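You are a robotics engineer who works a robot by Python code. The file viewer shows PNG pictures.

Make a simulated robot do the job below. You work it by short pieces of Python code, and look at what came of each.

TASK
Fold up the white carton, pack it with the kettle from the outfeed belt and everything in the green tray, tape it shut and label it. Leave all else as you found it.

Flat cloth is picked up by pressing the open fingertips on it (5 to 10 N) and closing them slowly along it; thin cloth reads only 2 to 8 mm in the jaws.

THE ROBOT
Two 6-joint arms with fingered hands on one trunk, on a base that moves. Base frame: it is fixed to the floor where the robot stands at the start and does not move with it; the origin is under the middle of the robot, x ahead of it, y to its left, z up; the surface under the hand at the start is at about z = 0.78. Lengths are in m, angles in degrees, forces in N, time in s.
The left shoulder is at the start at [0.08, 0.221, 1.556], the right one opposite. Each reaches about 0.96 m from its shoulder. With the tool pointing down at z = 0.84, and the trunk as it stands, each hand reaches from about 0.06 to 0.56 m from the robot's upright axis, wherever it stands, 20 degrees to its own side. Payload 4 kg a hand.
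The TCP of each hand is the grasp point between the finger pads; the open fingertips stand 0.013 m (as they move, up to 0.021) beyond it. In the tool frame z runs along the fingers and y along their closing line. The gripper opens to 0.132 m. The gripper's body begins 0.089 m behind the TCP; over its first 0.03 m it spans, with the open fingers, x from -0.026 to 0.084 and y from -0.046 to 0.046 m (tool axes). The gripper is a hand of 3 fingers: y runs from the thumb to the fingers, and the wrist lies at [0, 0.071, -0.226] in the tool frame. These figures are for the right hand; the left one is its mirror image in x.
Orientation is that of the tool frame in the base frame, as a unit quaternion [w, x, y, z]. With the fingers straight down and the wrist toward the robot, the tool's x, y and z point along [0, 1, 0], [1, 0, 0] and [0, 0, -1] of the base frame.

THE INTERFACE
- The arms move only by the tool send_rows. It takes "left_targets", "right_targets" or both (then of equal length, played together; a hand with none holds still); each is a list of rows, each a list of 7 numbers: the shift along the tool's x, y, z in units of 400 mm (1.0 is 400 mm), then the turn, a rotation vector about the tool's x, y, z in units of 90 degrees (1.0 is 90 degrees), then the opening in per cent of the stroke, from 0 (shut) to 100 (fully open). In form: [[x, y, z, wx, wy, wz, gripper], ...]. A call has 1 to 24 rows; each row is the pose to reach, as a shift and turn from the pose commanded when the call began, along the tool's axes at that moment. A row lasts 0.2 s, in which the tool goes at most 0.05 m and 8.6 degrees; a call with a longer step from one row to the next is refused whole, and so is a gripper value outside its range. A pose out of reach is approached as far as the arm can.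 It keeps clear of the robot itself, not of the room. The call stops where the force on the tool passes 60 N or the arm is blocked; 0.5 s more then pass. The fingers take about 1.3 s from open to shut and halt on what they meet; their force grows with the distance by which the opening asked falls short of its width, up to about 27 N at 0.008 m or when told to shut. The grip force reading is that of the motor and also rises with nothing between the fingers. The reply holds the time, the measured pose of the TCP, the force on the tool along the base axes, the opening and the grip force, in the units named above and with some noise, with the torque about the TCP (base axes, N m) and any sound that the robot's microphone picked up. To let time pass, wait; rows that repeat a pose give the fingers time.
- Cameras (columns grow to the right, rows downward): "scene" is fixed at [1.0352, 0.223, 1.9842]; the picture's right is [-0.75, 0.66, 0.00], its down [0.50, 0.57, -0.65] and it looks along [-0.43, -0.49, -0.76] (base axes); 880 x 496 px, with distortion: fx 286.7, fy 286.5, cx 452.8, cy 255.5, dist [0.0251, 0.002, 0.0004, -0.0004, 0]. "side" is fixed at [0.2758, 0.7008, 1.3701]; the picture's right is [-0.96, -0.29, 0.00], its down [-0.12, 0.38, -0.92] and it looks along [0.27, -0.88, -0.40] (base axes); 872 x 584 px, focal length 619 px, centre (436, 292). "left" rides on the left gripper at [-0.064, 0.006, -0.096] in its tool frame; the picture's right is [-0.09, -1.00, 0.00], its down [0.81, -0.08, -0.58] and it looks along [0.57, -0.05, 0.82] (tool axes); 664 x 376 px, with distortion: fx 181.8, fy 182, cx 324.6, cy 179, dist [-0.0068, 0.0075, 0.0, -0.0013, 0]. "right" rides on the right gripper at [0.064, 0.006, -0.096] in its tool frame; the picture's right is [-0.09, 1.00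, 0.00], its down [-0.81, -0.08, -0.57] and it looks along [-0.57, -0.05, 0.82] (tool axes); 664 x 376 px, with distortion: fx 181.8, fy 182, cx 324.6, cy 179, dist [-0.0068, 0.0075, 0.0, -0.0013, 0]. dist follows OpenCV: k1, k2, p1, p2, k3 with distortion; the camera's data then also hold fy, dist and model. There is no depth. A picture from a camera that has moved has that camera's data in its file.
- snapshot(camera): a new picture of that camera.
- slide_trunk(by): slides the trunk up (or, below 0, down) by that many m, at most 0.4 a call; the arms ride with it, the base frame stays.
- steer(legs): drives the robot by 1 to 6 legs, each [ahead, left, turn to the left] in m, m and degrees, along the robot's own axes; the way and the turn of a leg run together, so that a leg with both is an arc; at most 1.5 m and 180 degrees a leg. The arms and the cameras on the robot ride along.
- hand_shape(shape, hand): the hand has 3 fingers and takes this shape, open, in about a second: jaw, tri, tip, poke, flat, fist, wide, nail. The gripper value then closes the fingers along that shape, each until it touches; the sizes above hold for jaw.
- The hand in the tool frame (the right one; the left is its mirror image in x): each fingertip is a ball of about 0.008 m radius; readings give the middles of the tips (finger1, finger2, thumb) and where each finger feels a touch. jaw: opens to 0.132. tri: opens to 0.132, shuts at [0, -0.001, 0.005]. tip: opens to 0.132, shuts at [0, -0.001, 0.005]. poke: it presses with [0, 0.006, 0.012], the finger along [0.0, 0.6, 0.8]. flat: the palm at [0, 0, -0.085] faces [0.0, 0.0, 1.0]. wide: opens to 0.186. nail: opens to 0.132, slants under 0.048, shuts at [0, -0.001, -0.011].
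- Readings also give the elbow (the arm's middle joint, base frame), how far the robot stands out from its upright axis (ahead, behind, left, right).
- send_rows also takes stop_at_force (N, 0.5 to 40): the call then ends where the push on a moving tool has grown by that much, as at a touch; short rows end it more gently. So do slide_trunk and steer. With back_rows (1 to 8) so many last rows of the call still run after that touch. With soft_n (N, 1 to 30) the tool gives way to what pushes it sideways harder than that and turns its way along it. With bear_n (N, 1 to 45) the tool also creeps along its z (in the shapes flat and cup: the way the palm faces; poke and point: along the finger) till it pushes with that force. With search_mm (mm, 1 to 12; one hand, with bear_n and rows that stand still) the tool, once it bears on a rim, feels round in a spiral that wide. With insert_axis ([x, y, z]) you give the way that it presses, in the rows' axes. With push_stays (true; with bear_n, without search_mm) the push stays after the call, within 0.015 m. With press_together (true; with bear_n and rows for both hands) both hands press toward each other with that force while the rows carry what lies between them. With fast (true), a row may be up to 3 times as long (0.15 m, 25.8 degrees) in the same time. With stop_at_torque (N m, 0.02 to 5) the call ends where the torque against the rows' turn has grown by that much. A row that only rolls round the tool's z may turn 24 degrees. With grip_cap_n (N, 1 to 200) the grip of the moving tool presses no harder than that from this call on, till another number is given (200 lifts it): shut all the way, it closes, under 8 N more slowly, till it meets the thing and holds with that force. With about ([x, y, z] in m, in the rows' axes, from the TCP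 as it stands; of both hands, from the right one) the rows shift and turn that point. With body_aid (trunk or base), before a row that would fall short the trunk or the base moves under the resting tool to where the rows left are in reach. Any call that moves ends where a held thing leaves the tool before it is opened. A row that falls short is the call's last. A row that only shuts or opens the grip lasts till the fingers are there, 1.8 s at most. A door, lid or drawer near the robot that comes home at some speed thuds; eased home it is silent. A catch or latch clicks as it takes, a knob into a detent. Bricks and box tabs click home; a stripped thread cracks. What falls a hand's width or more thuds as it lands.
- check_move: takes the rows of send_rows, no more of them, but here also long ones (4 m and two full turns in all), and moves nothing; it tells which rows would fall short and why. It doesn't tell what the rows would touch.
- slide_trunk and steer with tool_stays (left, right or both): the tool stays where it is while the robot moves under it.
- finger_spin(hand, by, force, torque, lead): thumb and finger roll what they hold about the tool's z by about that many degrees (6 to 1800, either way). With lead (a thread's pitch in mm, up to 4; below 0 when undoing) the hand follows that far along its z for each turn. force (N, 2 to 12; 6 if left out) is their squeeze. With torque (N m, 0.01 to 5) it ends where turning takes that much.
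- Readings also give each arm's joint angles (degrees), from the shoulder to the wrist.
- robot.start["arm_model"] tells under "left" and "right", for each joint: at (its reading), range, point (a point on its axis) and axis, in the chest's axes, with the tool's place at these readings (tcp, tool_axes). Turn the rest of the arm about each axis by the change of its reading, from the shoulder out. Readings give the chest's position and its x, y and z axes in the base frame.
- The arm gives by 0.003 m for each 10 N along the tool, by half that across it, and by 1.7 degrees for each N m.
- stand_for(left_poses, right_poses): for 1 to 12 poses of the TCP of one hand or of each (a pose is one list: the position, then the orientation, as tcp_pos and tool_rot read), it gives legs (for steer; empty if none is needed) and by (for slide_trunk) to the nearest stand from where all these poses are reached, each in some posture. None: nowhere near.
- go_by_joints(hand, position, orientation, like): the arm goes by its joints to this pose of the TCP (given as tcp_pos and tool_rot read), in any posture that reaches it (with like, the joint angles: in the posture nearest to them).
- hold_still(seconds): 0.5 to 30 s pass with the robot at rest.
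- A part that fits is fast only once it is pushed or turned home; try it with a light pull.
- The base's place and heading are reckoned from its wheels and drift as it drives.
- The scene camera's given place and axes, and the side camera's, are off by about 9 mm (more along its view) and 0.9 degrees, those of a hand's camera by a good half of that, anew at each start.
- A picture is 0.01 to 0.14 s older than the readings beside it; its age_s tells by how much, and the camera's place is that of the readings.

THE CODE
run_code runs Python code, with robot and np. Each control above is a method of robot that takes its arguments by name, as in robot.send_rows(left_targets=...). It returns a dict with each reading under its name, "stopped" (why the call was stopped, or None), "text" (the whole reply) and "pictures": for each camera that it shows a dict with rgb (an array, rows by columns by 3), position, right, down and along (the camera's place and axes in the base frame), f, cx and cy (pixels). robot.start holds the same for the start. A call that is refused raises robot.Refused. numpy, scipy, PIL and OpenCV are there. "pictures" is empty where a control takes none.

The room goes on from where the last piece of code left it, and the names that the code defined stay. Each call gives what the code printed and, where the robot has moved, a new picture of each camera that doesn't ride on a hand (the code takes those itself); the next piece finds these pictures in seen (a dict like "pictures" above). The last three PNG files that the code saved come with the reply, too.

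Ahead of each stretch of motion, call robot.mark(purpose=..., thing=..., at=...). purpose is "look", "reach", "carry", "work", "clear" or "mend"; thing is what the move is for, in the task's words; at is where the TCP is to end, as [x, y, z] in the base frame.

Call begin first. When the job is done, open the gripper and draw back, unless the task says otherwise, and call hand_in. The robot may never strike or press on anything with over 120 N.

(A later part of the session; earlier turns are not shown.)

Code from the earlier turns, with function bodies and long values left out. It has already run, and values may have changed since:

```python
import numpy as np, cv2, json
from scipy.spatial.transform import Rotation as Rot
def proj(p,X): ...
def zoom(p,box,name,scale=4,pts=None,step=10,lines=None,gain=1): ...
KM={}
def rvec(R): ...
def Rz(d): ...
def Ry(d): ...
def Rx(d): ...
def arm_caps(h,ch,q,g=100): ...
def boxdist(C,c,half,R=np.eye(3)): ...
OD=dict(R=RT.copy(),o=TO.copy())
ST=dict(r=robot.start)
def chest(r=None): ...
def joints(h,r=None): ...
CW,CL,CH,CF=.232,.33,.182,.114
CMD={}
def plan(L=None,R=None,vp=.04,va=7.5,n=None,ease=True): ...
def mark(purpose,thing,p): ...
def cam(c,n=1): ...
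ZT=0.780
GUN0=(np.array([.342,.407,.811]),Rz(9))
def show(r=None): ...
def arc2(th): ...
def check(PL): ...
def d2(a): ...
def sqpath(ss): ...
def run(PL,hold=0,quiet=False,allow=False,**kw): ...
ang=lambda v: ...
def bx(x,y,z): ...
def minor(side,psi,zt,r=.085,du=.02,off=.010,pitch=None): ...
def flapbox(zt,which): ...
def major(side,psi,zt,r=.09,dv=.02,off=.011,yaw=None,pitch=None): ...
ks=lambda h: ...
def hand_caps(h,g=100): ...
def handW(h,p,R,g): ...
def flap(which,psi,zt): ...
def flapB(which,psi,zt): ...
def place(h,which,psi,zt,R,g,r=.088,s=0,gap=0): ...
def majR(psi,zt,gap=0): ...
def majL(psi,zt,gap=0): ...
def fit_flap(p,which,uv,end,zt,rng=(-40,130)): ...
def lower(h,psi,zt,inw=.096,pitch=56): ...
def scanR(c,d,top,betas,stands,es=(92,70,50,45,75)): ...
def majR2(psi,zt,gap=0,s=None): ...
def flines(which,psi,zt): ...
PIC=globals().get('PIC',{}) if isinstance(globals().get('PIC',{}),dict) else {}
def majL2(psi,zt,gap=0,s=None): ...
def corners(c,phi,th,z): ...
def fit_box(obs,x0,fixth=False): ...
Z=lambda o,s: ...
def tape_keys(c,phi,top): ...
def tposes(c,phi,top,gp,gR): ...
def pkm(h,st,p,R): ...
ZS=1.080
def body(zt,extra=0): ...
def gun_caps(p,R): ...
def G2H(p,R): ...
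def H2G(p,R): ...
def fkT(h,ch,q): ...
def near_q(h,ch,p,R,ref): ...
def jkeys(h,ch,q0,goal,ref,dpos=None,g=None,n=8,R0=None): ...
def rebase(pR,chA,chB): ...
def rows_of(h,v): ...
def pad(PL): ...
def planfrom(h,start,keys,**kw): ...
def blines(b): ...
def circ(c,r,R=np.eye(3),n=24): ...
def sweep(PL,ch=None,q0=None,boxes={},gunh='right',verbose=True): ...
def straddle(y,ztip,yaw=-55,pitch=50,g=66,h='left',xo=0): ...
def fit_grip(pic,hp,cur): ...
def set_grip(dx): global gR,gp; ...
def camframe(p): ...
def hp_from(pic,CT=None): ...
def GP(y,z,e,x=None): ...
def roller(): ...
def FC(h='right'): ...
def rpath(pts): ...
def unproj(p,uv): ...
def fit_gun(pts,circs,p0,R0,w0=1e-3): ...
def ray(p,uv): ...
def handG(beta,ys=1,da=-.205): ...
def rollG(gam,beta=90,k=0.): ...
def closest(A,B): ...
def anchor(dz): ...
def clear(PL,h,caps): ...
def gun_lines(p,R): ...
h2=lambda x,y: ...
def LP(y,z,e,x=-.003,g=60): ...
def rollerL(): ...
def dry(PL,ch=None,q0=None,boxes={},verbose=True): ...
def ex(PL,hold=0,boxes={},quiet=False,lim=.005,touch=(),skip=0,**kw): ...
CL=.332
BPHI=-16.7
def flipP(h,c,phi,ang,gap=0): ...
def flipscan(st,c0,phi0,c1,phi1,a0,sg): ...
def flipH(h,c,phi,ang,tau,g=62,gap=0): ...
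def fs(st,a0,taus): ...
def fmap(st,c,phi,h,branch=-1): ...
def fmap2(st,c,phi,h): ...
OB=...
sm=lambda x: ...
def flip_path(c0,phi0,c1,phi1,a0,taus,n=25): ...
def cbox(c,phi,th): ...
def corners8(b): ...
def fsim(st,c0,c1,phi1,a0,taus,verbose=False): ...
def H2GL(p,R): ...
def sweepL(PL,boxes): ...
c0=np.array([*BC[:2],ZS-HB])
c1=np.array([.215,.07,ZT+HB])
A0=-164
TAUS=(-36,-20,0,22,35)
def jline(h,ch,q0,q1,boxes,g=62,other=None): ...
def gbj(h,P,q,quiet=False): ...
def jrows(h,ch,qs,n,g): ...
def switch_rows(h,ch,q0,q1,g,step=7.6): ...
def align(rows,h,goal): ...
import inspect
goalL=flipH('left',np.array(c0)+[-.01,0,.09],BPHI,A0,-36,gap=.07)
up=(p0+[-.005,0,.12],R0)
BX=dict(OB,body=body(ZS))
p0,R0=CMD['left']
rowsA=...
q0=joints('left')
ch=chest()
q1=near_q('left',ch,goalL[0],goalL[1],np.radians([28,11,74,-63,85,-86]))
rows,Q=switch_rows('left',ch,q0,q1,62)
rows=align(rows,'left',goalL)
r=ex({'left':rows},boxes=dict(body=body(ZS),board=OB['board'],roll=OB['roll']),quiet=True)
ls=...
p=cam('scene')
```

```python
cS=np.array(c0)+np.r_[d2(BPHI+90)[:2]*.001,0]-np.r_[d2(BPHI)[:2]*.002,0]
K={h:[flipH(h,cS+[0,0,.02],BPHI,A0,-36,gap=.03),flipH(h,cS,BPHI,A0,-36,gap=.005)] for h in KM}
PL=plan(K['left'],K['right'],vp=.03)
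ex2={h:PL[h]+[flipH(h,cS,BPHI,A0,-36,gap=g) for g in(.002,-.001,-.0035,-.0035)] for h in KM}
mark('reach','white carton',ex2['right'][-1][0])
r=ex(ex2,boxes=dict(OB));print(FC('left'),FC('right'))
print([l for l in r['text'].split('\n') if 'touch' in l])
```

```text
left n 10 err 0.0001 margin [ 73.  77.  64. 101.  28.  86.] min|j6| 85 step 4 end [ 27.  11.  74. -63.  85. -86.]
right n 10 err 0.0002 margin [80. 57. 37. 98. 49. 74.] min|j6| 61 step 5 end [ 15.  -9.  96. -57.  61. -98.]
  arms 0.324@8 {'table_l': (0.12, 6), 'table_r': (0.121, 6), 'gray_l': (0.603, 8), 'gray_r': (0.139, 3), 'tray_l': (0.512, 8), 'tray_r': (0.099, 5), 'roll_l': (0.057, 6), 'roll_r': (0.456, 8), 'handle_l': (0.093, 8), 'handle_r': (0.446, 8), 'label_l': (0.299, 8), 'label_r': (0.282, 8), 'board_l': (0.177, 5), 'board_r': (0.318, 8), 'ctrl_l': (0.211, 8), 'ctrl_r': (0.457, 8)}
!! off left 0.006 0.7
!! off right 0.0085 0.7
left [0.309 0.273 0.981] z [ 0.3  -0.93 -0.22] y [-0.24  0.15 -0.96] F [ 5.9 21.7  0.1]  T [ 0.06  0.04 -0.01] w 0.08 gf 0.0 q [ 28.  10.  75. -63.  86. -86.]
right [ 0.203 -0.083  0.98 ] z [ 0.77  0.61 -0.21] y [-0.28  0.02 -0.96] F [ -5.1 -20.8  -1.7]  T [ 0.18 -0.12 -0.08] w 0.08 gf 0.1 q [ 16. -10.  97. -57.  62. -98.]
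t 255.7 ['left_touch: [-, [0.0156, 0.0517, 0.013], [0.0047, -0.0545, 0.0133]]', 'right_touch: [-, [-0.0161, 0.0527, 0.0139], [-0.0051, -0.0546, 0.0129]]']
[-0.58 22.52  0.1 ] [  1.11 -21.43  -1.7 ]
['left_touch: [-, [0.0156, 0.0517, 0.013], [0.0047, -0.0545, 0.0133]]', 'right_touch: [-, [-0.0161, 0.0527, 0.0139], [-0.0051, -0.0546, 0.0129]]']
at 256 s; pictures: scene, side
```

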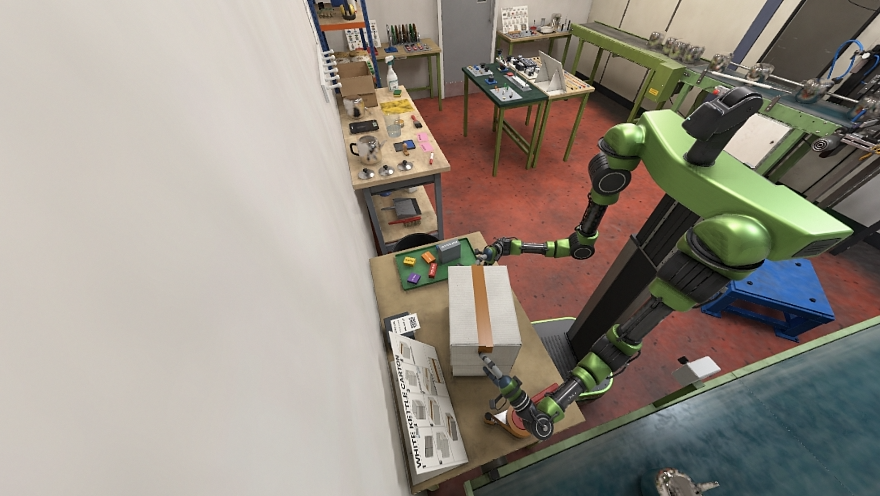

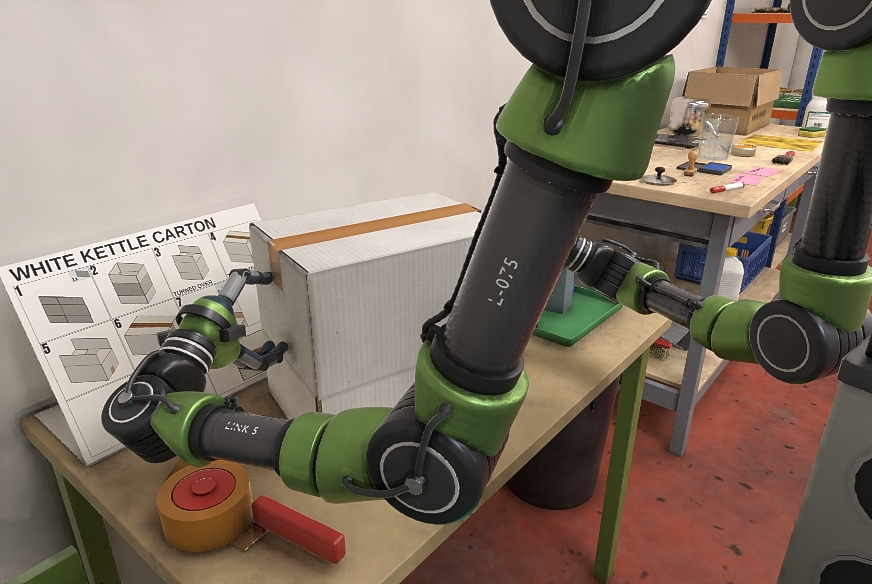

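```python
GAP=-.0005
FP=flip_path(cS,BPHI,c1,-3,A0,TAUS,n=32)
FPa=[(cS+[0,0,z],BPHI,A0,-36,0) for z in(.002,.012,.024)]+FP
PLf={h:[flipH(h,*k[:4],gap=GAP) for k in FPa] for h in KM}
dry(PLf,boxes=dict(OB))
def cpts(c,phi,th):
    c_,hs,R=cbox(c,phi,th);g=np.array([[x,y,z] for x in(-1,1) for y in np.linspace(-1,1,9) for z in(-1,1)]);return c_+(g*hs)@R.T
def ptbox(P,c,hs,R): 
    d=np.abs((P-c)@R)-hs;return np.linalg.norm(np.maximum(d,0),axis=1).min()
for i,k in enumerate(FPa):
    P=cpts(k[0],k[1],k[4]);st=[np.degrees(np.linalg.norm(rvec(PLf[h][i][1].T@PLf[h][i-1][1]))) if i else 0 for h in KM]
    print(i,np.round(k[0],3),round(k[4]),'zmin %.3f umin %.3f'%(P[:,2].min()-ZT,P[:,0].min()),{n:round(ptbox(P,*OB[n]),3) for n in('board','label','handle','roll','tray')},np.round(st,1))
```

```text
left n 36 err 0.0002 margin [78. 58. 46. 30. 25. 57.] min|j6| 76 step 8 end [  26.   -7.  100. -134.   90.  115.]
right n 36 err 0.0001 margin [84. 56. 40. 30. 19. 64.] min|j6| 57 step 11 end [  21.    6.   86. -134.   96.  108.]
  arms 0.315@33 {'table_l': (0.062, 35), 'table_r': (0.062, 35), 'gray_l': (0.58, 27), 'gray_r': (0.039, 24), 'tray_l': (0.482, 35), 'tray_r': (0.046, 35), 'roll_l': (0.037, 35), 'roll_r': (0.459, 0), 'handle_l': (0.044, 35), 'handle_r': (0.449, 0), 'label_l': (0.302, 0), 'label_r': (0.248, 23), 'board_l': (0.18, 0), 'board_r': (0.307, 27), 'ctrl_l': (0.117, 32), 'ctrl_r': (0.455, 3)}
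0 [0.26  0.095 0.982] 0 zmin 0.002 umin 0.102 {'board': np.float64(0.027), 'label': np.float64(0.118), 'handle': np.float64(0.095), 'roll': np.float64(0.106), 'tray': np.float64(0.148)} [0 0]
1 [0.26  0.095 0.992] 0 zmin 0.012 umin 0.102 {'board': np.float64(0.029), 'label': np.float64(0.118), 'handle': np.float64(0.094), 'roll': np.float64(0.106), 'tray': np.float64(0.148)} [0. 0.]
2 [0.26  0.095 1.004] 0 zmin 0.024 umin 0.102 {'board': np.float64(0.035), 'label': np.float64(0.118), 'handle': np.float64(0.094), 'roll': np.float64(0.106), 'tray': np.float64(0.148)} [0. 0.]
3 [0.26  0.095 1.01 ] 0 zmin 0.030 umin 0.102 {'board': np.float64(0.038), 'label': np.float64(0.118), 'handle': np.float64(0.094), 'roll': np.float64(0.106), 'tray': np.float64(0.148)} [0. 0.]
4 [0.26  0.095 1.012] 2 zmin 0.027 umin 0.094 {'board': np.float64(0.043), 'label': np.float64(0.126), 'handle': np.float64(0.091), 'roll': np.float64(0.103), 'tray': np.float64(0.15)} [2.6 2.6]
5 [0.26  0.095 1.016] 7 zmin 0.023 umin 0.079 {'board': np.float64(0.056), 'label': np.float64(0.144), 'handle': np.float64(0.086), 'roll': np.float64(0.099), 'tray': np.float64(0.155)} [5.1 5.2]
6 [0.259 0.094 1.021] 13 zmin 0.020 umin 0.061 {'board': np.float64(0.077), 'label': np.float64(0.167), 'handle': np.float64(0.085), 'roll': np.float64(0.097), 'tray': np.float64(0.161)} [6.3 6.5]
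7 [0.258 0.094 1.025] 19 zmin 0.018 umin 0.044 {'board': np.float64(0.101), 'label': np.float64(0.191), 'handle': np.float64(0.091), 'roll': np.float64(0.104), 'tray': np.float64(0.167)} [6.3 6.5]
8 [0.256 0.093 1.026] 25 zmin 0.016 umin 0.029 {'board': np.float64(0.126), 'label': np.float64(0.216), 'handle': np.float64(0.101), 'roll': np.float64(0.118), 'tray': np.float64(0.172)} [6.3 6.5]
9 [0.254 0.091 1.027] 31 zmin 0.016 umin 0.016 {'board': np.float64(0.144), 'label': np.float64(0.213), 'handle': np.float64(0.116), 'roll': np.float64(0.136), 'tray': np.float64(0.177)} [6.3 6.6]
10 [0.251 0.09  1.028] 37 zmin 0.019 umin 0.005 {'board': np.float64(0.138), 'label': np.float64(0.2), 'handle': np.float64(0.134), 'roll': np.float64(0.135), 'tray': np.float64(0.18)} [6.3 6.6]
11 [0.249 0.089 1.03 ] 43 zmin 0.024 umin -0.004 {'board': np.float64(0.134), 'label': np.float64(0.188), 'handle': np.float64(0.132), 'roll': np.float64(0.131), 'tray': np.float64(0.183)} [6.3 6.5]
12 [0.246 0.087 1.028] 49 zmin 0.028 umin -0.011 {'board': np.float64(0.13), 'label': np.float64(0.174), 'handle': np.float64(0.119), 'roll': np.float64(0.128), 'tray': np.float64(0.185)} [6.4 6.7]
13 [0.243 0.085 1.024] 54 zmin 0.033 umin -0.016 {'board': np.float64(0.127), 'label': np.float64(0.162), 'handle': np.float64(0.113), 'roll': np.float64(0.126), 'tray': np.float64(0.186)} [6.5 6.7]
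14 [0.24  0.084 1.02 ] 60 zmin 0.040 umin -0.018 {'board': np.float64(0.126), 'label': np.float64(0.152), 'handle': np.float64(0.112), 'roll': np.float64(0.126), 'tray': np.float64(0.187)} [6.6 6.7]
15 [0.237 0.082 1.016] 66 zmin 0.049 umin -0.017 {'board': np.float64(0.126), 'label': np.float64(0.147), 'handle': np.float64(0.112), 'roll': np.float64(0.132), 'tray': np.float64(0.184)} [6.6 6.6]
16 [0.233 0.08  1.012] 72 zmin 0.060 umin -0.015 {'board': np.float64(0.128), 'label': np.float64(0.145), 'handle': np.float64(0.113), 'roll': np.float64(0.143), 'tray': np.float64(0.174)} [6.6 6.6]
17 [0.23  0.079 1.008] 78 zmin 0.073 umin -0.009 {'board': np.float64(0.131), 'label': np.float64(0.148), 'handle': np.float64(0.117), 'roll': np.float64(0.157), 'tray': np.float64(0.166)} [6.6 6.5]
18 [0.228 0.077 1.004] 84 zmin 0.088 umin -0.001 {'board': np.float64(0.136), 'label': np.float64(0.156), 'handle': np.float64(0.123), 'roll': np.float64(0.173), 'tray': np.float64(0.16)} [6.6 6.5]
19 [0.225 0.075 1.   ] 90 zmin 0.104 umin 0.009 {'board': np.float64(0.142), 'label': np.float64(0.166), 'handle': np.float64(0.131), 'roll': np.float64(0.177), 'tray': np.float64(0.155)} [6.7 6.4]
20 [0.222 0.074 0.995] 96 zmin 0.089 umin -0.003 {'board': np.float64(0.149), 'label': np.float64(0.179), 'handle': np.float64(0.143), 'roll': np.float64(0.169), 'tray': np.float64(0.151)} [6.7 6.6]
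21 [0.22  0.073 0.99 ] 102 zmin 0.076 umin -0.012 {'board': np.float64(0.158), 'label': np.float64(0.194), 'handle': np.float64(0.157), 'roll': np.float64(0.163), 'tray': np.float64(0.149)} [6.7 6.6]
22 [0.218 0.072 0.985] 108 zmin 0.064 umin -0.019 {'board': np.float64(0.169), 'label': np.float64(0.21), 'handle': np.float64(0.172), 'roll': np.float64(0.16), 'tray': np.float64(0.148)} [6.8 6.6]
23 [0.217 0.071 0.98 ] 114 zmin 0.054 umin -0.023 {'board': np.float64(0.182), 'label': np.float64(0.226), 'handle': np.float64(0.173), 'roll': np.float64(0.159), 'tray': np.float64(0.148)} [6.8 6.6]
24 [0.216 0.07  0.975] 120 zmin 0.045 umin -0.024 {'board': np.float64(0.192), 'label': np.float64(0.21), 'handle': np.float64(0.164), 'roll': np.float64(0.159), 'tray': np.float64(0.148)} [6.8 6.6]
25 [0.215 0.07  0.97 ] 126 zmin 0.037 umin -0.024 {'board': np.float64(0.179), 'label': np.float64(0.191), 'handle': np.float64(0.156), 'roll': np.float64(0.158), 'tray': np.float64(0.149)} [6.7 6.6]
26 [0.215 0.07  0.965] 131 zmin 0.032 umin -0.020 {'board': np.float64(0.166), 'label': np.float64(0.174), 'handle': np.float64(0.15), 'roll': np.float64(0.157), 'tray': np.float64(0.149)} [6.7 6.7]
27 [0.215 0.07  0.96 ] 137 zmin 0.028 umin -0.014 {'board': np.float64(0.154), 'label': np.float64(0.159), 'handle': np.float64(0.146), 'roll': np.float64(0.156), 'tray': np.float64(0.15)} [6.5 6.5]
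28 [0.215 0.07  0.955] 143 zmin 0.026 umin -0.006 {'board': np.float64(0.144), 'label': np.float64(0.146), 'handle': np.float64(0.143), 'roll': np.float64(0.155), 'tray': np.float64(0.151)} [6.2 6.2]
29 [0.215 0.07  0.95 ] 149 zmin 0.025 umin 0.005 {'board': np.float64(0.135), 'label': np.float64(0.137), 'handle': np.float64(0.142), 'roll': np.float64(0.155), 'tray': np.float64(0.152)} [6.2 6.2]
30 [0.215 0.07  0.946] 155 zmin 0.026 umin 0.017 {'board': np.float64(0.127), 'label': np.float64(0.132), 'handle': np.float64(0.141), 'roll': np.float64(0.154), 'tray': np.float64(0.153)} [6.3 6.3]
31 [0.215 0.07  0.941] 161 zmin 0.029 umin 0.032 {'board': np.float64(0.122), 'label': np.float64(0.132), 'handle': np.float64(0.14), 'roll': np.float64(0.155), 'tray': np.float64(0.152)} [6.3 6.3]
32 [0.215 0.07  0.93 ] 167 zmin 0.026 umin 0.048 {'board': np.float64(0.114), 'label': np.float64(0.137), 'handle': np.float64(0.139), 'roll': np.float64(0.158), 'tray': np.float64(0.145)} [6.3 6.3]
33 [0.215 0.07  0.917] 173 zmin 0.023 umin 0.067 {'board': np.float64(0.108), 'label': np.float64(0.145), 'handle': np.float64(0.139), 'roll': np.float64(0.16), 'tray': np.float64(0.143)} [6.3 6.3]
34 [0.215 0.07  0.907] 178 zmin 0.022 umin 0.082 {'board': np.float64(0.107), 'label': np.float64(0.152), 'handle': np.float64(0.138), 'roll': np.float64(0.163), 'tray': np.float64(0.143)} [5. 5.]
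35 [0.215 0.07  0.902] 180 zmin 0.022 umin 0.090 {'board': np.float64(0.108), 'label': np.float64(0.156), 'handle': np.float64(0.138), 'roll': np.float64(0.165), 'tray': np.float64(0.143)} [2.5 2.5]
at 256 s; pictures: none, as the robot has not moved
```

```python
mark('work','white carton',PLf['right'][-1][0])
def part(PL,a,b): return {h:v[a:b] for h,v in PL.items()}
def Fs(): return {h:(np.array(ST['r'][h+'_force'])@OD['R']).round(1).tolist() for h in KM}
import io,contextlib
def runq(PL,**kw):
    with contextlib.redirect_stdout(io.StringIO()): return run(PL,quiet=True,**kw)
print(check(part(PLf,0,20))[:80])
r=runq(part(PLf,0,4));print(Fs())
fl=np.array(Fs()['left']);fr=np.array(Fs()['right'])
assert 7<np.linalg.norm(fl[:2])<20 and fl[2]+fr[2]<-.8
r=runq(part(PLf,4,20));show(r)
print([l for l in r['text'].split('\n') if 'touch' in l])
def boxlines(c,hs,R):
    S=[np.array(s) for s in[(x,y,z) for x in(-1,1) for y in(-1,1) for z in(-1,1)]]
    return [(c+R@(a*hs),c+R@(b*hs)) for i,a in enumerate(S) for b in S[i+1:] if np.abs(a-b).sum()==2]
k=FPa[19];ls=boxlines(*cbox(k[0],k[1],k[4]))
p=cam('scene');zoom(p,(400,220,600,450),'c.png',4,step=0,lines=ls)
p=cam('left');zoom(p,(0,0,664,376),'a.png',1.3,step=0,lines=ls)
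p=cam('right');zoom(p,(0,0,664,376),'b.png',1.3,step=0,lines=ls)
```

```text
every row is in reach
left fingertips at the last pose, as now bent (base frame)
{'left': [4.1, 14.1, -0.5], 'right': [-4.4, -15.0, -1.4]}
left [0.243 0.257 1.   ] z [-0.1 -1.  -0. ] y [-0.96  0.09  0.27] F [ 1.6  8.9 -0.1]  T [-0.12  0.1  -0.28] w 0.0793 gf 1.2 q [  29.    5.   91. -102.   77.   21.]
right [ 0.204 -0.107  0.998] z [ 0.09  1.   -0.  ] y [-0.96  0.09  0.27] F [-1.5 -9.5 -1.2]  T [ 0.04 -0.1   0.41] w 0.0661 gf 0.1 q [  22.   12.   82. -101.   79.   18.]
t 260.9 ['left_touch: [[-0.0074, 0.0492, 0.0142], [0.016, 0.0496, 0.0139], [0.0051, -0.0553, 0.0129]]', 'right_touch: [[0.0146, 0.0437, 0.0141], [-0.0083, 0.0447, 0.0141], -]']
['left_touch: [[-0.0074, 0.0492, 0.0142], [0.016, 0.0496, 0.0139], [0.0051, -0.0553, 0.0129]]', 'right_touch: [[0.0146, 0.0437, 0.0141], [-0.0083, 0.0447, 0.0141], -]']
at 261 s; pictures: scene, side, c.png, a.png, b.png
```

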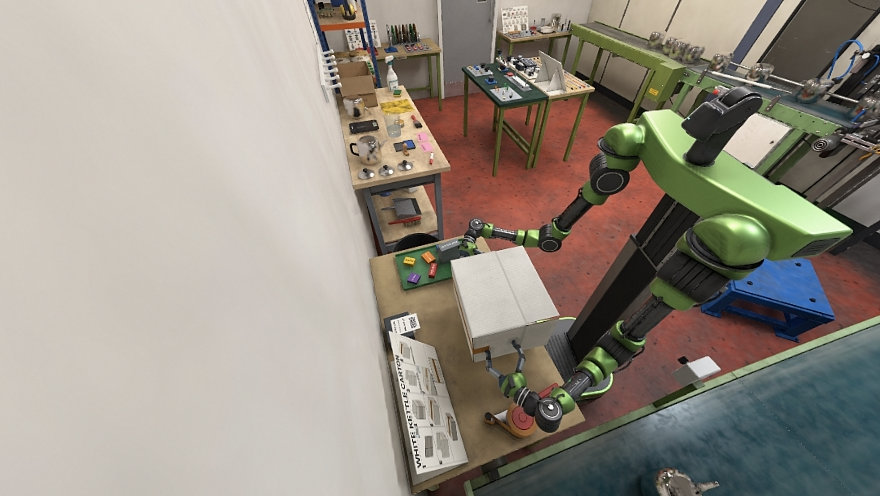

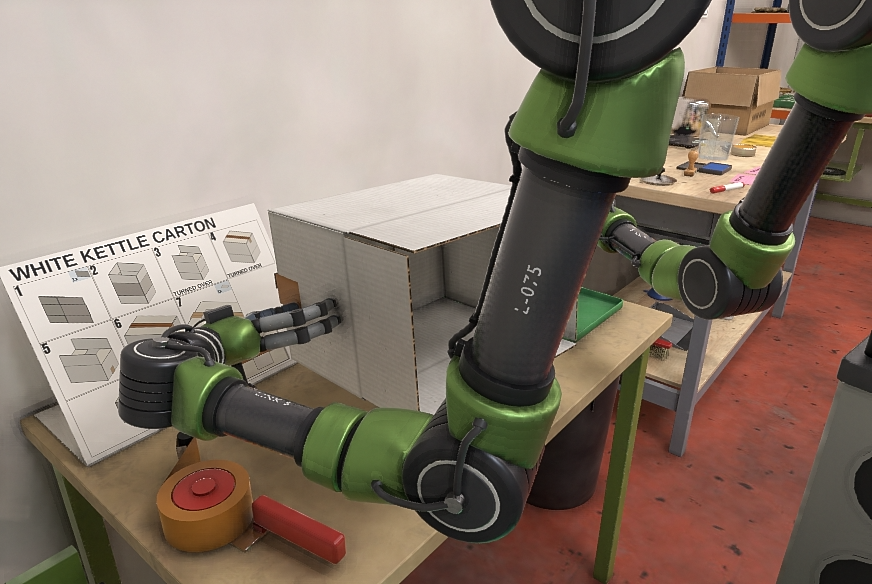

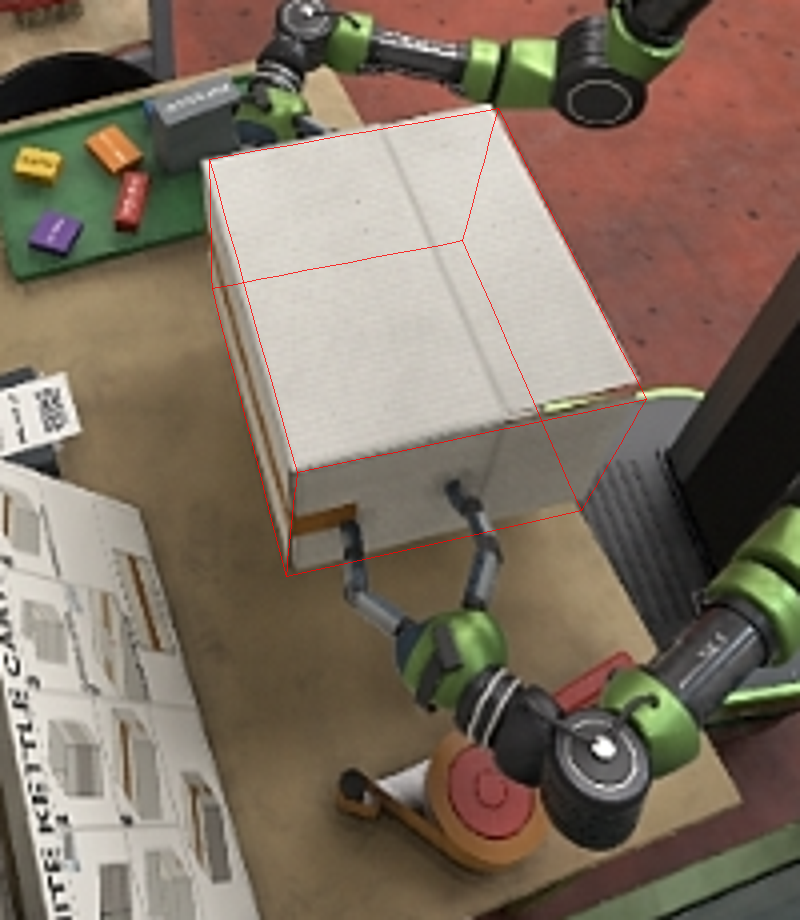

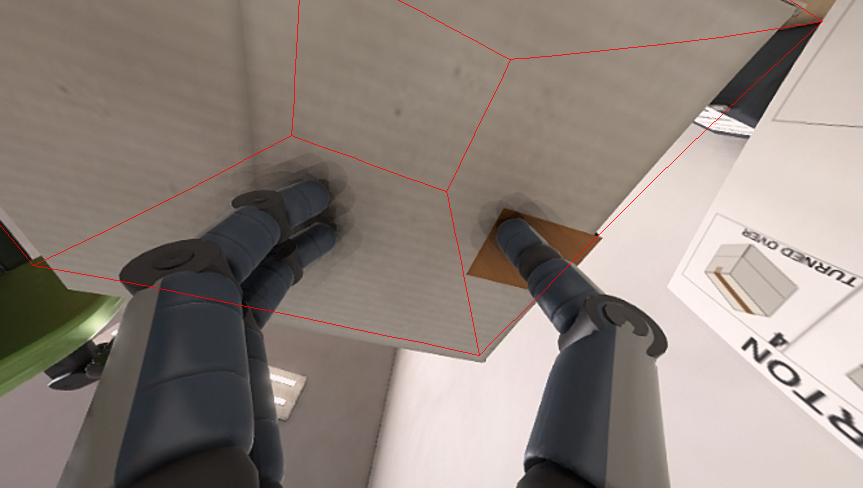

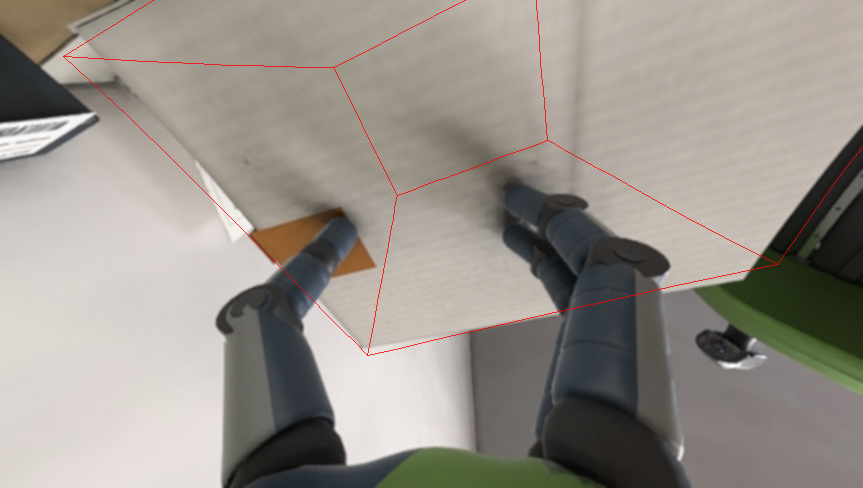

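```python
n2=len(FPa)-20
P2={h:[flipH(h,*k[:4],gap=np.interp(i,[0,6,n2-1],[-.0015,-.0014,-.001])) for i,k in enumerate(FPa[20:])] for h in KM}
r=runq(P2);show(r)
k=FPa[-1];ls=boxlines(*cbox(k[0],k[1],k[4]))
p=cam('scene');zoom(p,(400,220,600,450),'c.png',4,step=0,lines=ls)
p=cam('left');zoom(p,(0,0,664,376),'a.png',1.3,step=0,lines=ls)
p=cam('right');zoom(p,(0,0,664,376),'b.png',1.3,step=0,lines=ls)
```

```text
left [0.221 0.255 0.902] z [ 0.53 -0.84 -0.11] y [0.28 0.04 0.96] F [ 1.  15.8  0.5]  T [-0.   -0.04 -0.03] w 0.0801 gf 0.0 q [  27.   -8.  101. -135.   91.  114.]
right [ 0.202 -0.117  0.902] z [ 0.61  0.79 -0.11] y [ 0.27 -0.08  0.96] F [ -0.3 -15.6  -0.8]  T [ 0.09  0.02 -0.01] w 0.0823 gf 0.1 q [  22.    5.   86. -134.   96.  107.]
t 264.9 ['left_touch: [[-0.0156, 0.0506, 0.0142], -, [-0.0052, -0.0549, 0.013]]', 'right_touch: [[0.0162, 0.0502, 0.0143], -, [0.0045, -0.0559, 0.0143]]']
at 265 s; pictures: scene, side, c.png, a.png, b.png
```

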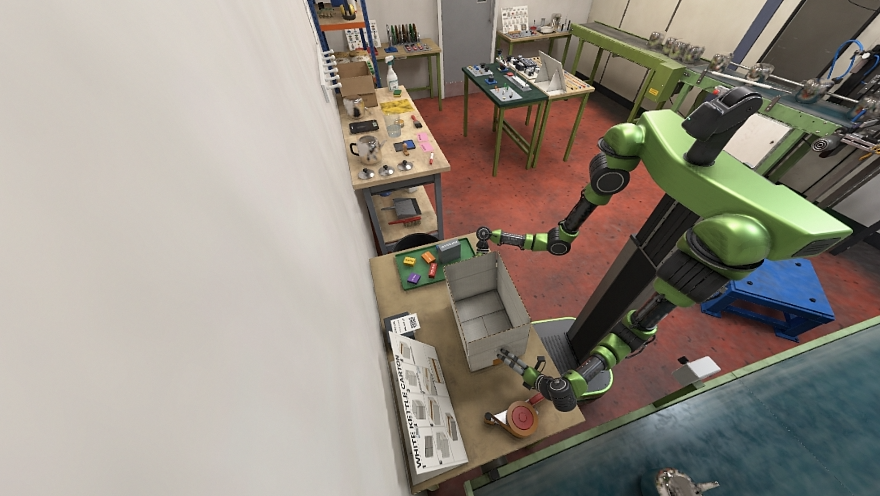

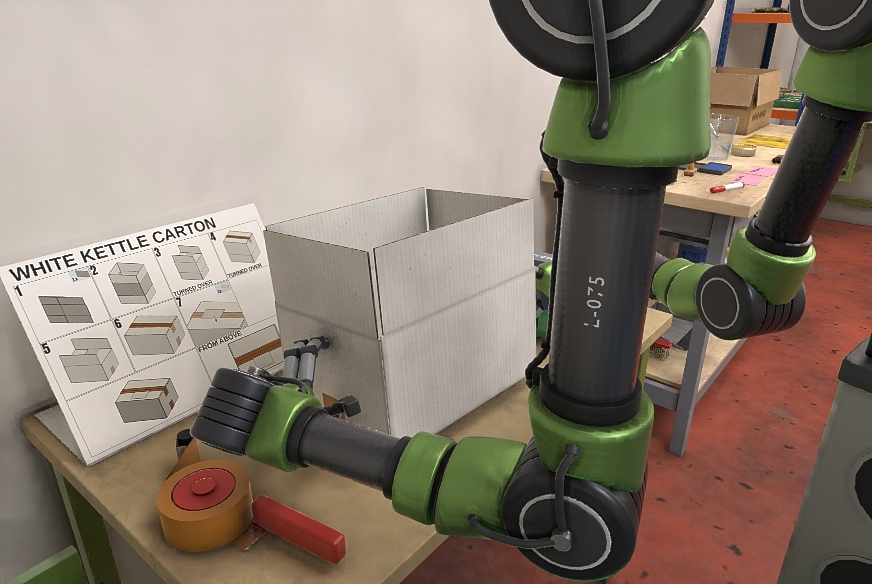

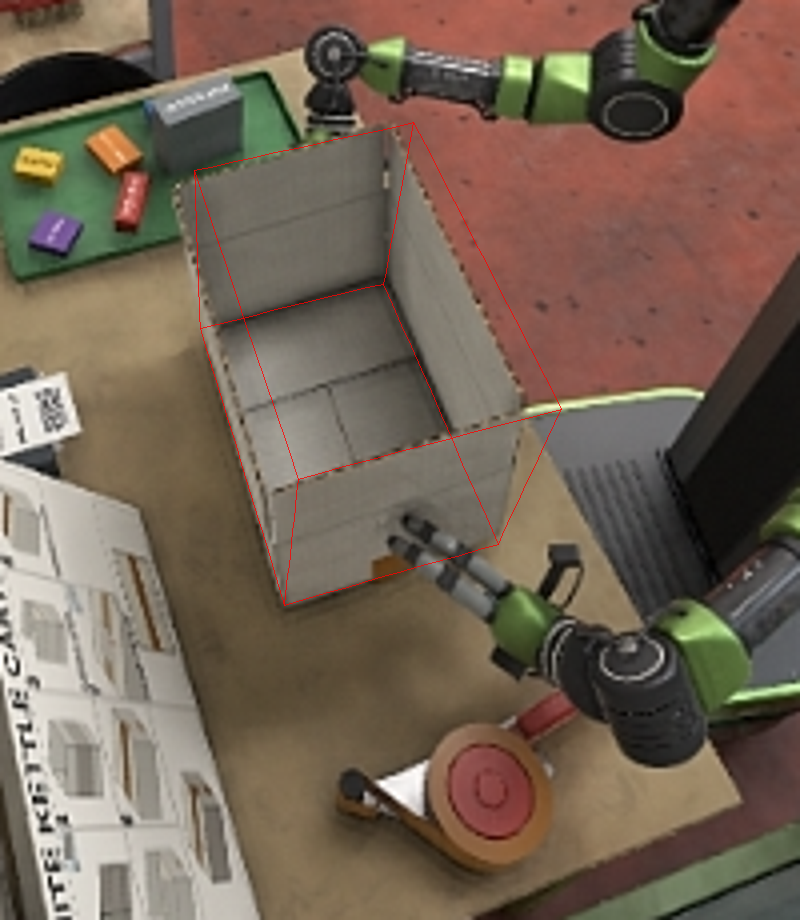

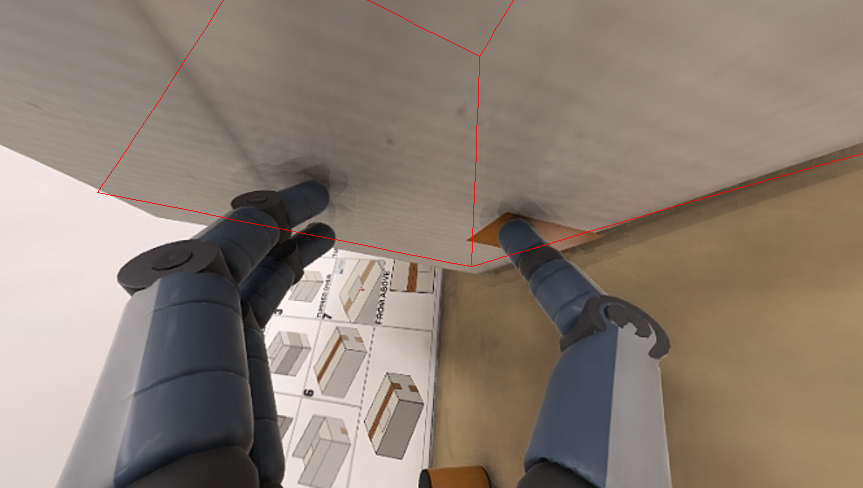

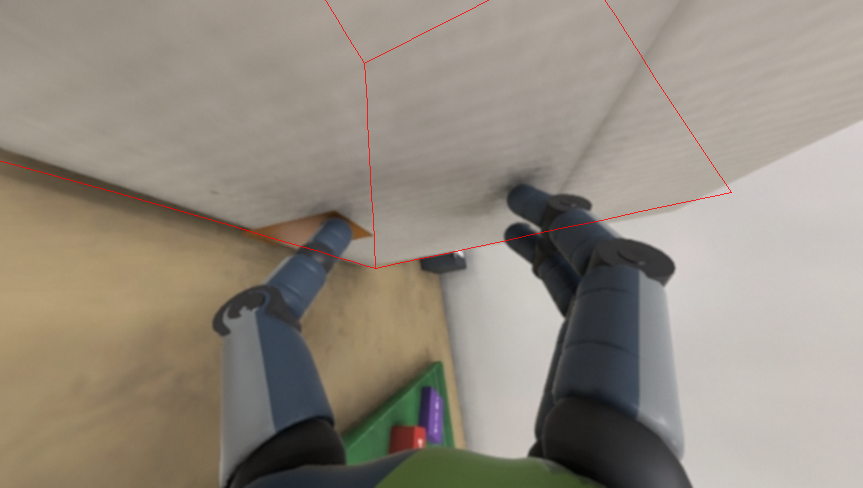

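```python
from scipy.optimize import least_squares
ps=cam('scene',3);pd=cam('side',3)
Zc=Z((400,220),4)
obs=[(ps,(1,-1,1),Zc(178,188)),(ps,(-1,-1,1),Zc(390,128)),(ps,(-1,1,1),Zc(520,415)),(ps,(1,1,1),Zc(273,492)),(ps,(1,1,0),Zc(283,603)),
(pd,(1,1,1),(264,226)),(pd,(-1,1,1),(374,248)),(pd,(-1,-1,1),(533,199)),(pd,(1,-1,1),(424,188))]
def cp(x,s): 
    R=Rz(x[3])@Ry(x[4])@Rx(x[5]);return x[:3]+R@np.array([s[0]*CW/2,s[1]*CL/2,s[2]*.30])
def res(x): return np.concatenate([proj(p,cp(x,s)[None])[0]-np.array(uv) for p,s,uv in obs])
s=least_squares(res,np.array([.215,.07,.8,-3,0,0.]));print(s.x.round(3),res(s.x).round(1))
print([cp(s.x,(a,b,0)).round(3) for a in(-1,1) for b in(-1,1)])
R=Rz(s.x[3])@Ry(s.x[4])@Rx(s.x[5]);ls=boxlines(s.x[:3]+R@[0,0,.15],np.array([CW/2,CL/2,.15]),R)
zoom(pd,(220,160,600,480),'a.png',2.5,step=0,lines=ls)
zoom(cam('left'),(0,0,664,376),'b.png',1.3,step=0,lines=ls)
zoom(cam('right'),(0,0,664,376),'c.png',1.3,step=0,lines=ls)
```

```text
[ 0.209  0.071  0.795 -3.066  5.974  1.39 ] [-1.9 -0.4 -0.4 -1.1  2.8 -2.3 -1.8 -0.9  1.8  1.6  0.8 -0.1 -1.2  1.1 -0.7  0.2  0.5 -0.5]
[array([ 0.085, -0.088,  0.804]), array([0.103, 0.243, 0.812]), array([ 0.315, -0.1  ,  0.779]), array([0.334, 0.231, 0.787])]
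at 265 s; pictures: a.png, b.png, c.png
```

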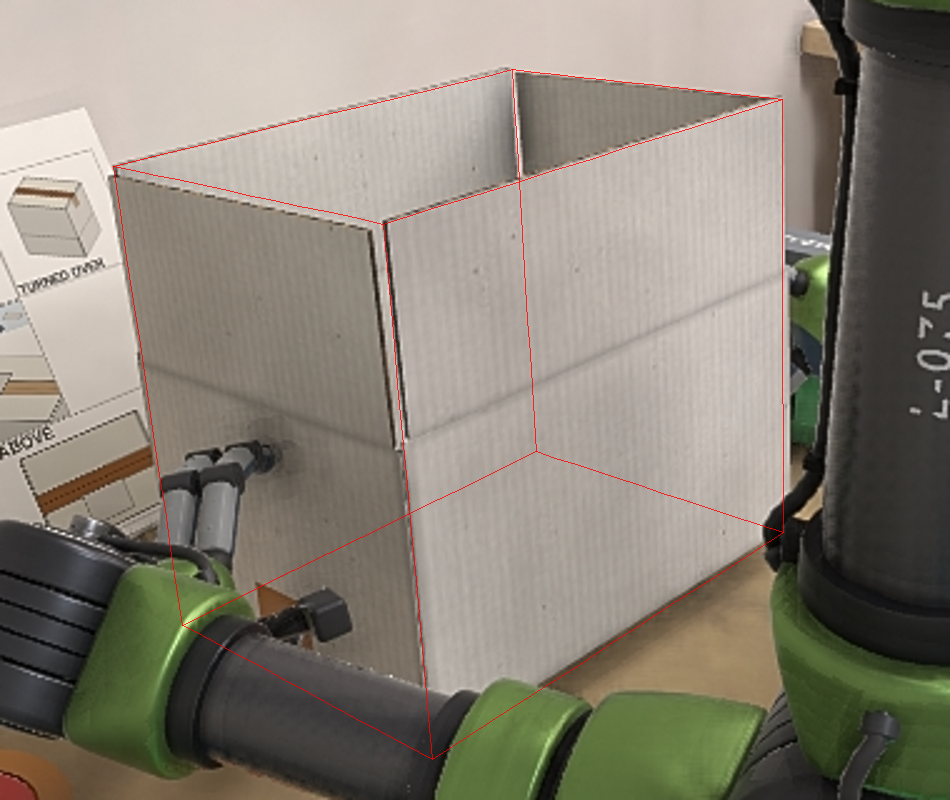

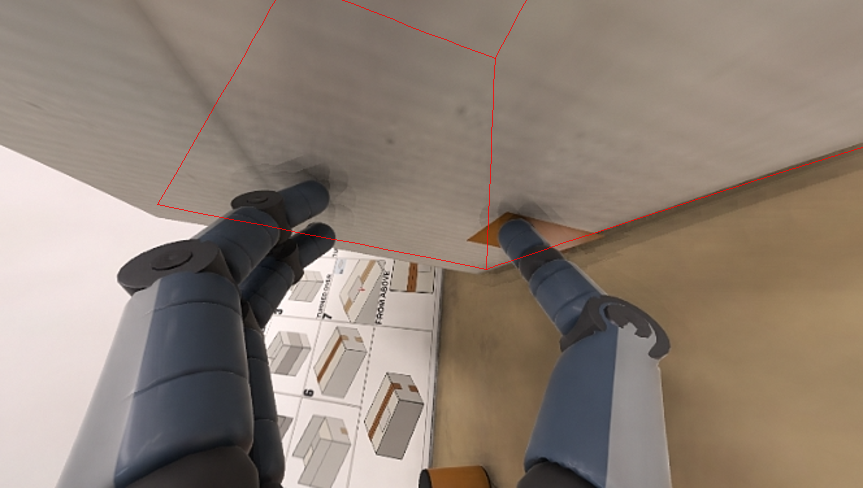

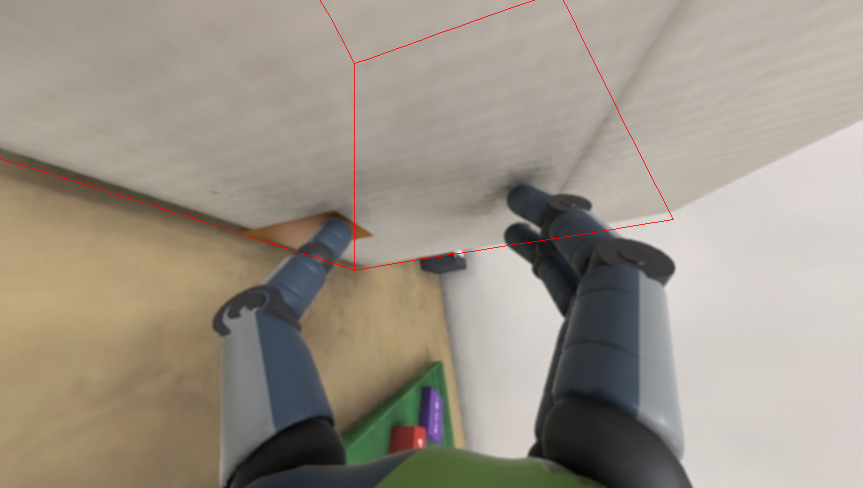

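```python
cN=np.array(FPa[-1][0]);edge=np.array([cN[0]+.109,cN[1]-.006,ZT+.002]);ax=Rz(-3)@np.array([0,1,0.])
def tip(a,dz=0): return edge+Rot.from_rotvec(ax*np.radians(-a)).as_matrix()@(cN-edge)+[0,0,dz]
P3={h:[flipH(h,tip(a,dz),-3,A0+180-a,35,gap=g) for a,dz,g in[(1.5,0,-.001),(3.8,-.001,-.0005),(5.5,-.002,0),(6,-.003,.0005),(6,-.003,.0005)]] for h in KM}
mark('carry','white carton',P3['right'][-1][0])
r=ex(P3,boxes=dict(OB));print(tip(6,-.003))
for k in('ketL','ketL2'):
    p=PIC[k];uv=proj(p,np.array([[-.2,.79,.70]]))[0];print(k,p['position'].round(3),uv)
    u,v=uv.astype(int);zoom(p,(max(u-70,0),max(v-60,0),u+70,v+60),k+'.png',6,step=0)
p=cam('scene',3);zoom(p,(600,420,780,496),'c.png',6,step=0)
```

```text
left n 5 err 0.0002 margin [80. 56. 46. 30. 26. 59.] min|j6| 84 step 3 end [  27.  -10.   98. -132.   84.  106.]
right n 5 err 0.0002 margin [85. 69. 60. 30. 20. 66.] min|j6| 91 step 3 end [  22.    3.   84. -132.   91.  100.]
  arms 0.304@3 {'table_l': (0.043, 3), 'table_r': (0.043, 3), 'gray_l': (0.581, 0), 'gray_r': (0.071, 3), 'tray_l': (0.481, 0), 'tray_r': (0.025, 3), 'roll_l': (0.022, 3), 'roll_r': (0.487, 0), 'handle_l': (0.022, 3), 'handle_r': (0.475, 0), 'label_l': (0.333, 0), 'label_r': (0.267, 0), 'board_l': (0.239, 0), 'board_r': (0.313, 0), 'ctrl_l': (0.108, 3), 'ctrl_r': (0.512, 3)}
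!! off right 0.0049 0.4
left [0.208 0.256 0.887] z [ 0.54 -0.84 -0.05] y [0.18 0.05 0.98] F [ 0.8 11.4 -0.6]  T [ 0.04 -0.    0.01] w 0.0802 gf 0.2 q [  28.  -11.   99. -132.   85.  106.]
right [ 0.19  -0.116  0.886] z [ 0.62  0.78 -0.04] y [ 0.17 -0.08  0.98] F [ -0.6 -12.1  -1.4]  T [ 0.3  -0.02  0.01] w 0.0814 gf 0.0 q [  23.    3.   84. -132.   91.  100.]
t 266.4 ['left_touch: [[-0.016, 0.0499, 0.0145], -, [-0.0057, -0.0567, 0.0126]]', 'right_touch: [[0.0159, 0.0505, 0.0145], -, [0.0047, -0.0541, 0.014]]']
[0.203 0.071 0.887]
ketL [0.079 0.706 1.046] [nan nan]
code155:8: RuntimeWarning: invalid value encountered in cast
  u,v=uv.astype(int);zoom(p,(max(u-70,0),max(v-60,0),u+70,v+60),k+'.png',6,step=0)
code155:8: RuntimeWarning: overflow encountered in scalar subtract
  u,v=uv.astype(int);zoom(p,(max(u-70,0),max(v-60,0),u+70,v+60),k+'.png',6,step=0)
Traceback (most recent call last):
  File "code155", line 8, in <module>
    u,v=uv.astype(int);zoom(p,(max(u-70,0),max(v-60,0),u+70,v+60),k+'.png',6,step=0)
                       ~~~~^^^^^^^^^^^^^^^^^^^^^^^^^^^^^^^^^^^^^^^^^^^^^^^^^^^^^^^^^
  File "code4", line 7, in zoom
    im=Image.fromarray(np.clip(np.asarray(p['rgb'],float)*gain,0,255).astype(np.uint8)).crop(box)
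ValueError: Coordinate 'right' is less than 'left'
at 266 s; pictures: scene, side
```

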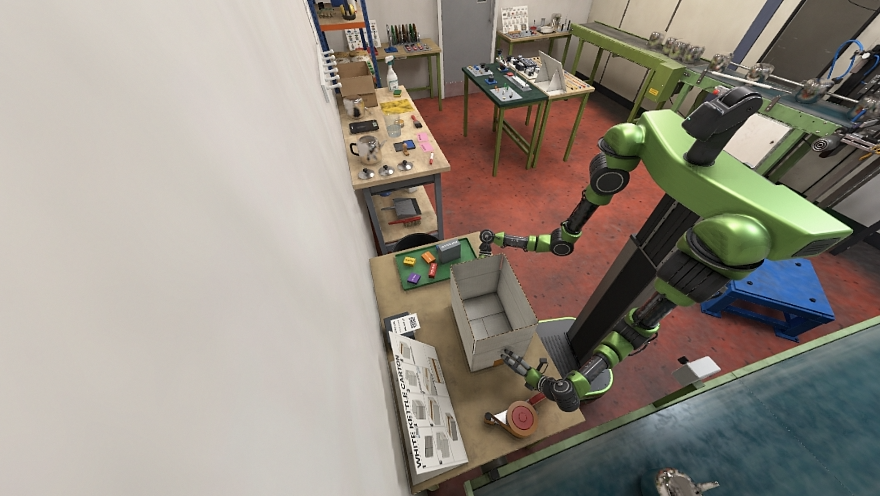

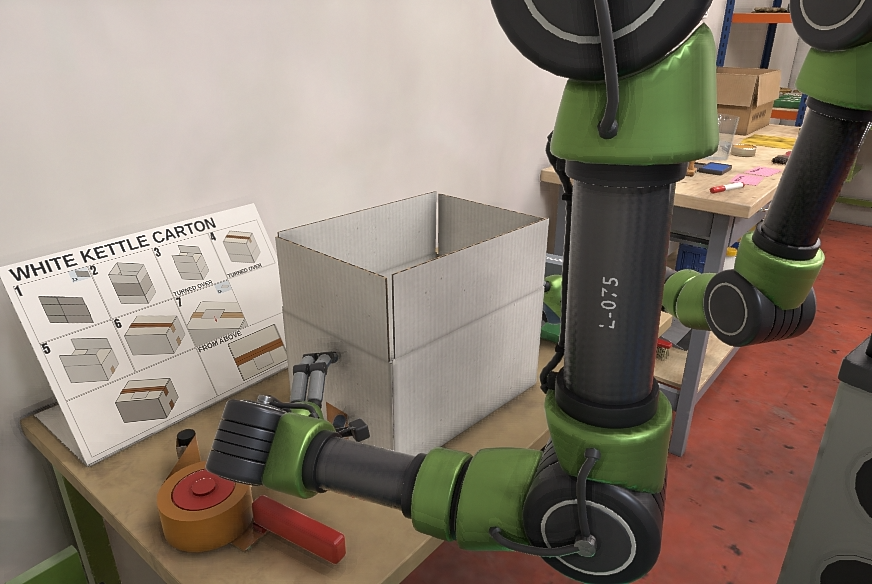

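```python
ps=cam('scene',3);pd=cam('side',3)
obs=[(pd,(1,1,1),(276,232.5)),(pd,(-1,1,1),(391,273.5)),(pd,(-1,-1,1),(548,219)),(pd,(1,-1,1),(437,191)),
(ps,(1,-1,1),(450,267)),(ps,(-1,-1,1),(504,253)),(ps,(-1,1,1),(538,324)),(ps,(1,1,1),(473,342))]
s=least_squares(res,np.array([.215,.07,.8,-3,0,0.]));print(s.x.round(3),res(s.x).round(1))
R=Rz(s.x[3])@Ry(s.x[4])@Rx(s.x[5]);ls=boxlines(s.x[:3]+R@[0,0,.15],np.array([CW/2,CL/2,.15]),R)
zoom(ps,(430,240,560,390),'a.png',6,step=0,lines=ls)
zoom(cam('left'),(0,0,664,376),'b.png',1.3,step=0,lines=ls)
zoom(cam('right'),(0,0,664,376),'c.png',1.3,step=0,lines=ls)
print(list(PIC))
for k in PIC:
    p=PIC[k]
    try: print(k,np.round(p['position'],2),proj(p,np.array([[-.2,.79,.70]]))[0].round(0))
    except Exception as e: print(k,e)
```

```text
[ 0.206  0.073  0.781 -3.378  0.872  1.449] [ 0.3 -0.2 -1.3  0.9 -0.5 -0.7 -0.4  1.3 -0.6 -2.  -0.7 -0.1  1.4 -1.5  1.4 -2.2]
['tray1', 'seamR', 'seamL', 'seamS', 'seamD', 'gunA', 'gunB', 'ketL', 'grip0', 'grip1', 'slipR', 'slipS', 'gripL', 'ketL2']
tray1 [0.47 0.08 1.27] [163. 374.]
seamR [0.29 0.05 1.22] [127. 346.]
seamL [0.15 0.17 1.17] [nan nan]
seamS [0.52 0.58 1.99] [679. 494.]
seamD [-0.36  0.72  1.37] [ 106. 1418.]
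gunA [0.15 0.38 1.31] [558. -14.]
gunB [0.15 0.38 1.02] [885. -78.]
ketL [0.08 0.71 1.05] [nan nan]
grip0 [0.17 0.4  0.91] [2751. -617.]
grip1 [ 0.1  -0.11  1.2 ] [nan nan]
slipR [0.25 0.4  1.16] [nan nan]
slipS [0.52 0.58 1.99] [679. 494.]
gripL [0.19 0.19 1.2 ] [nan nan]
ketL2 [0.   0.73 1.14] [202. -38.]
at 266 s; pictures: a.png, b.png, c.png
```

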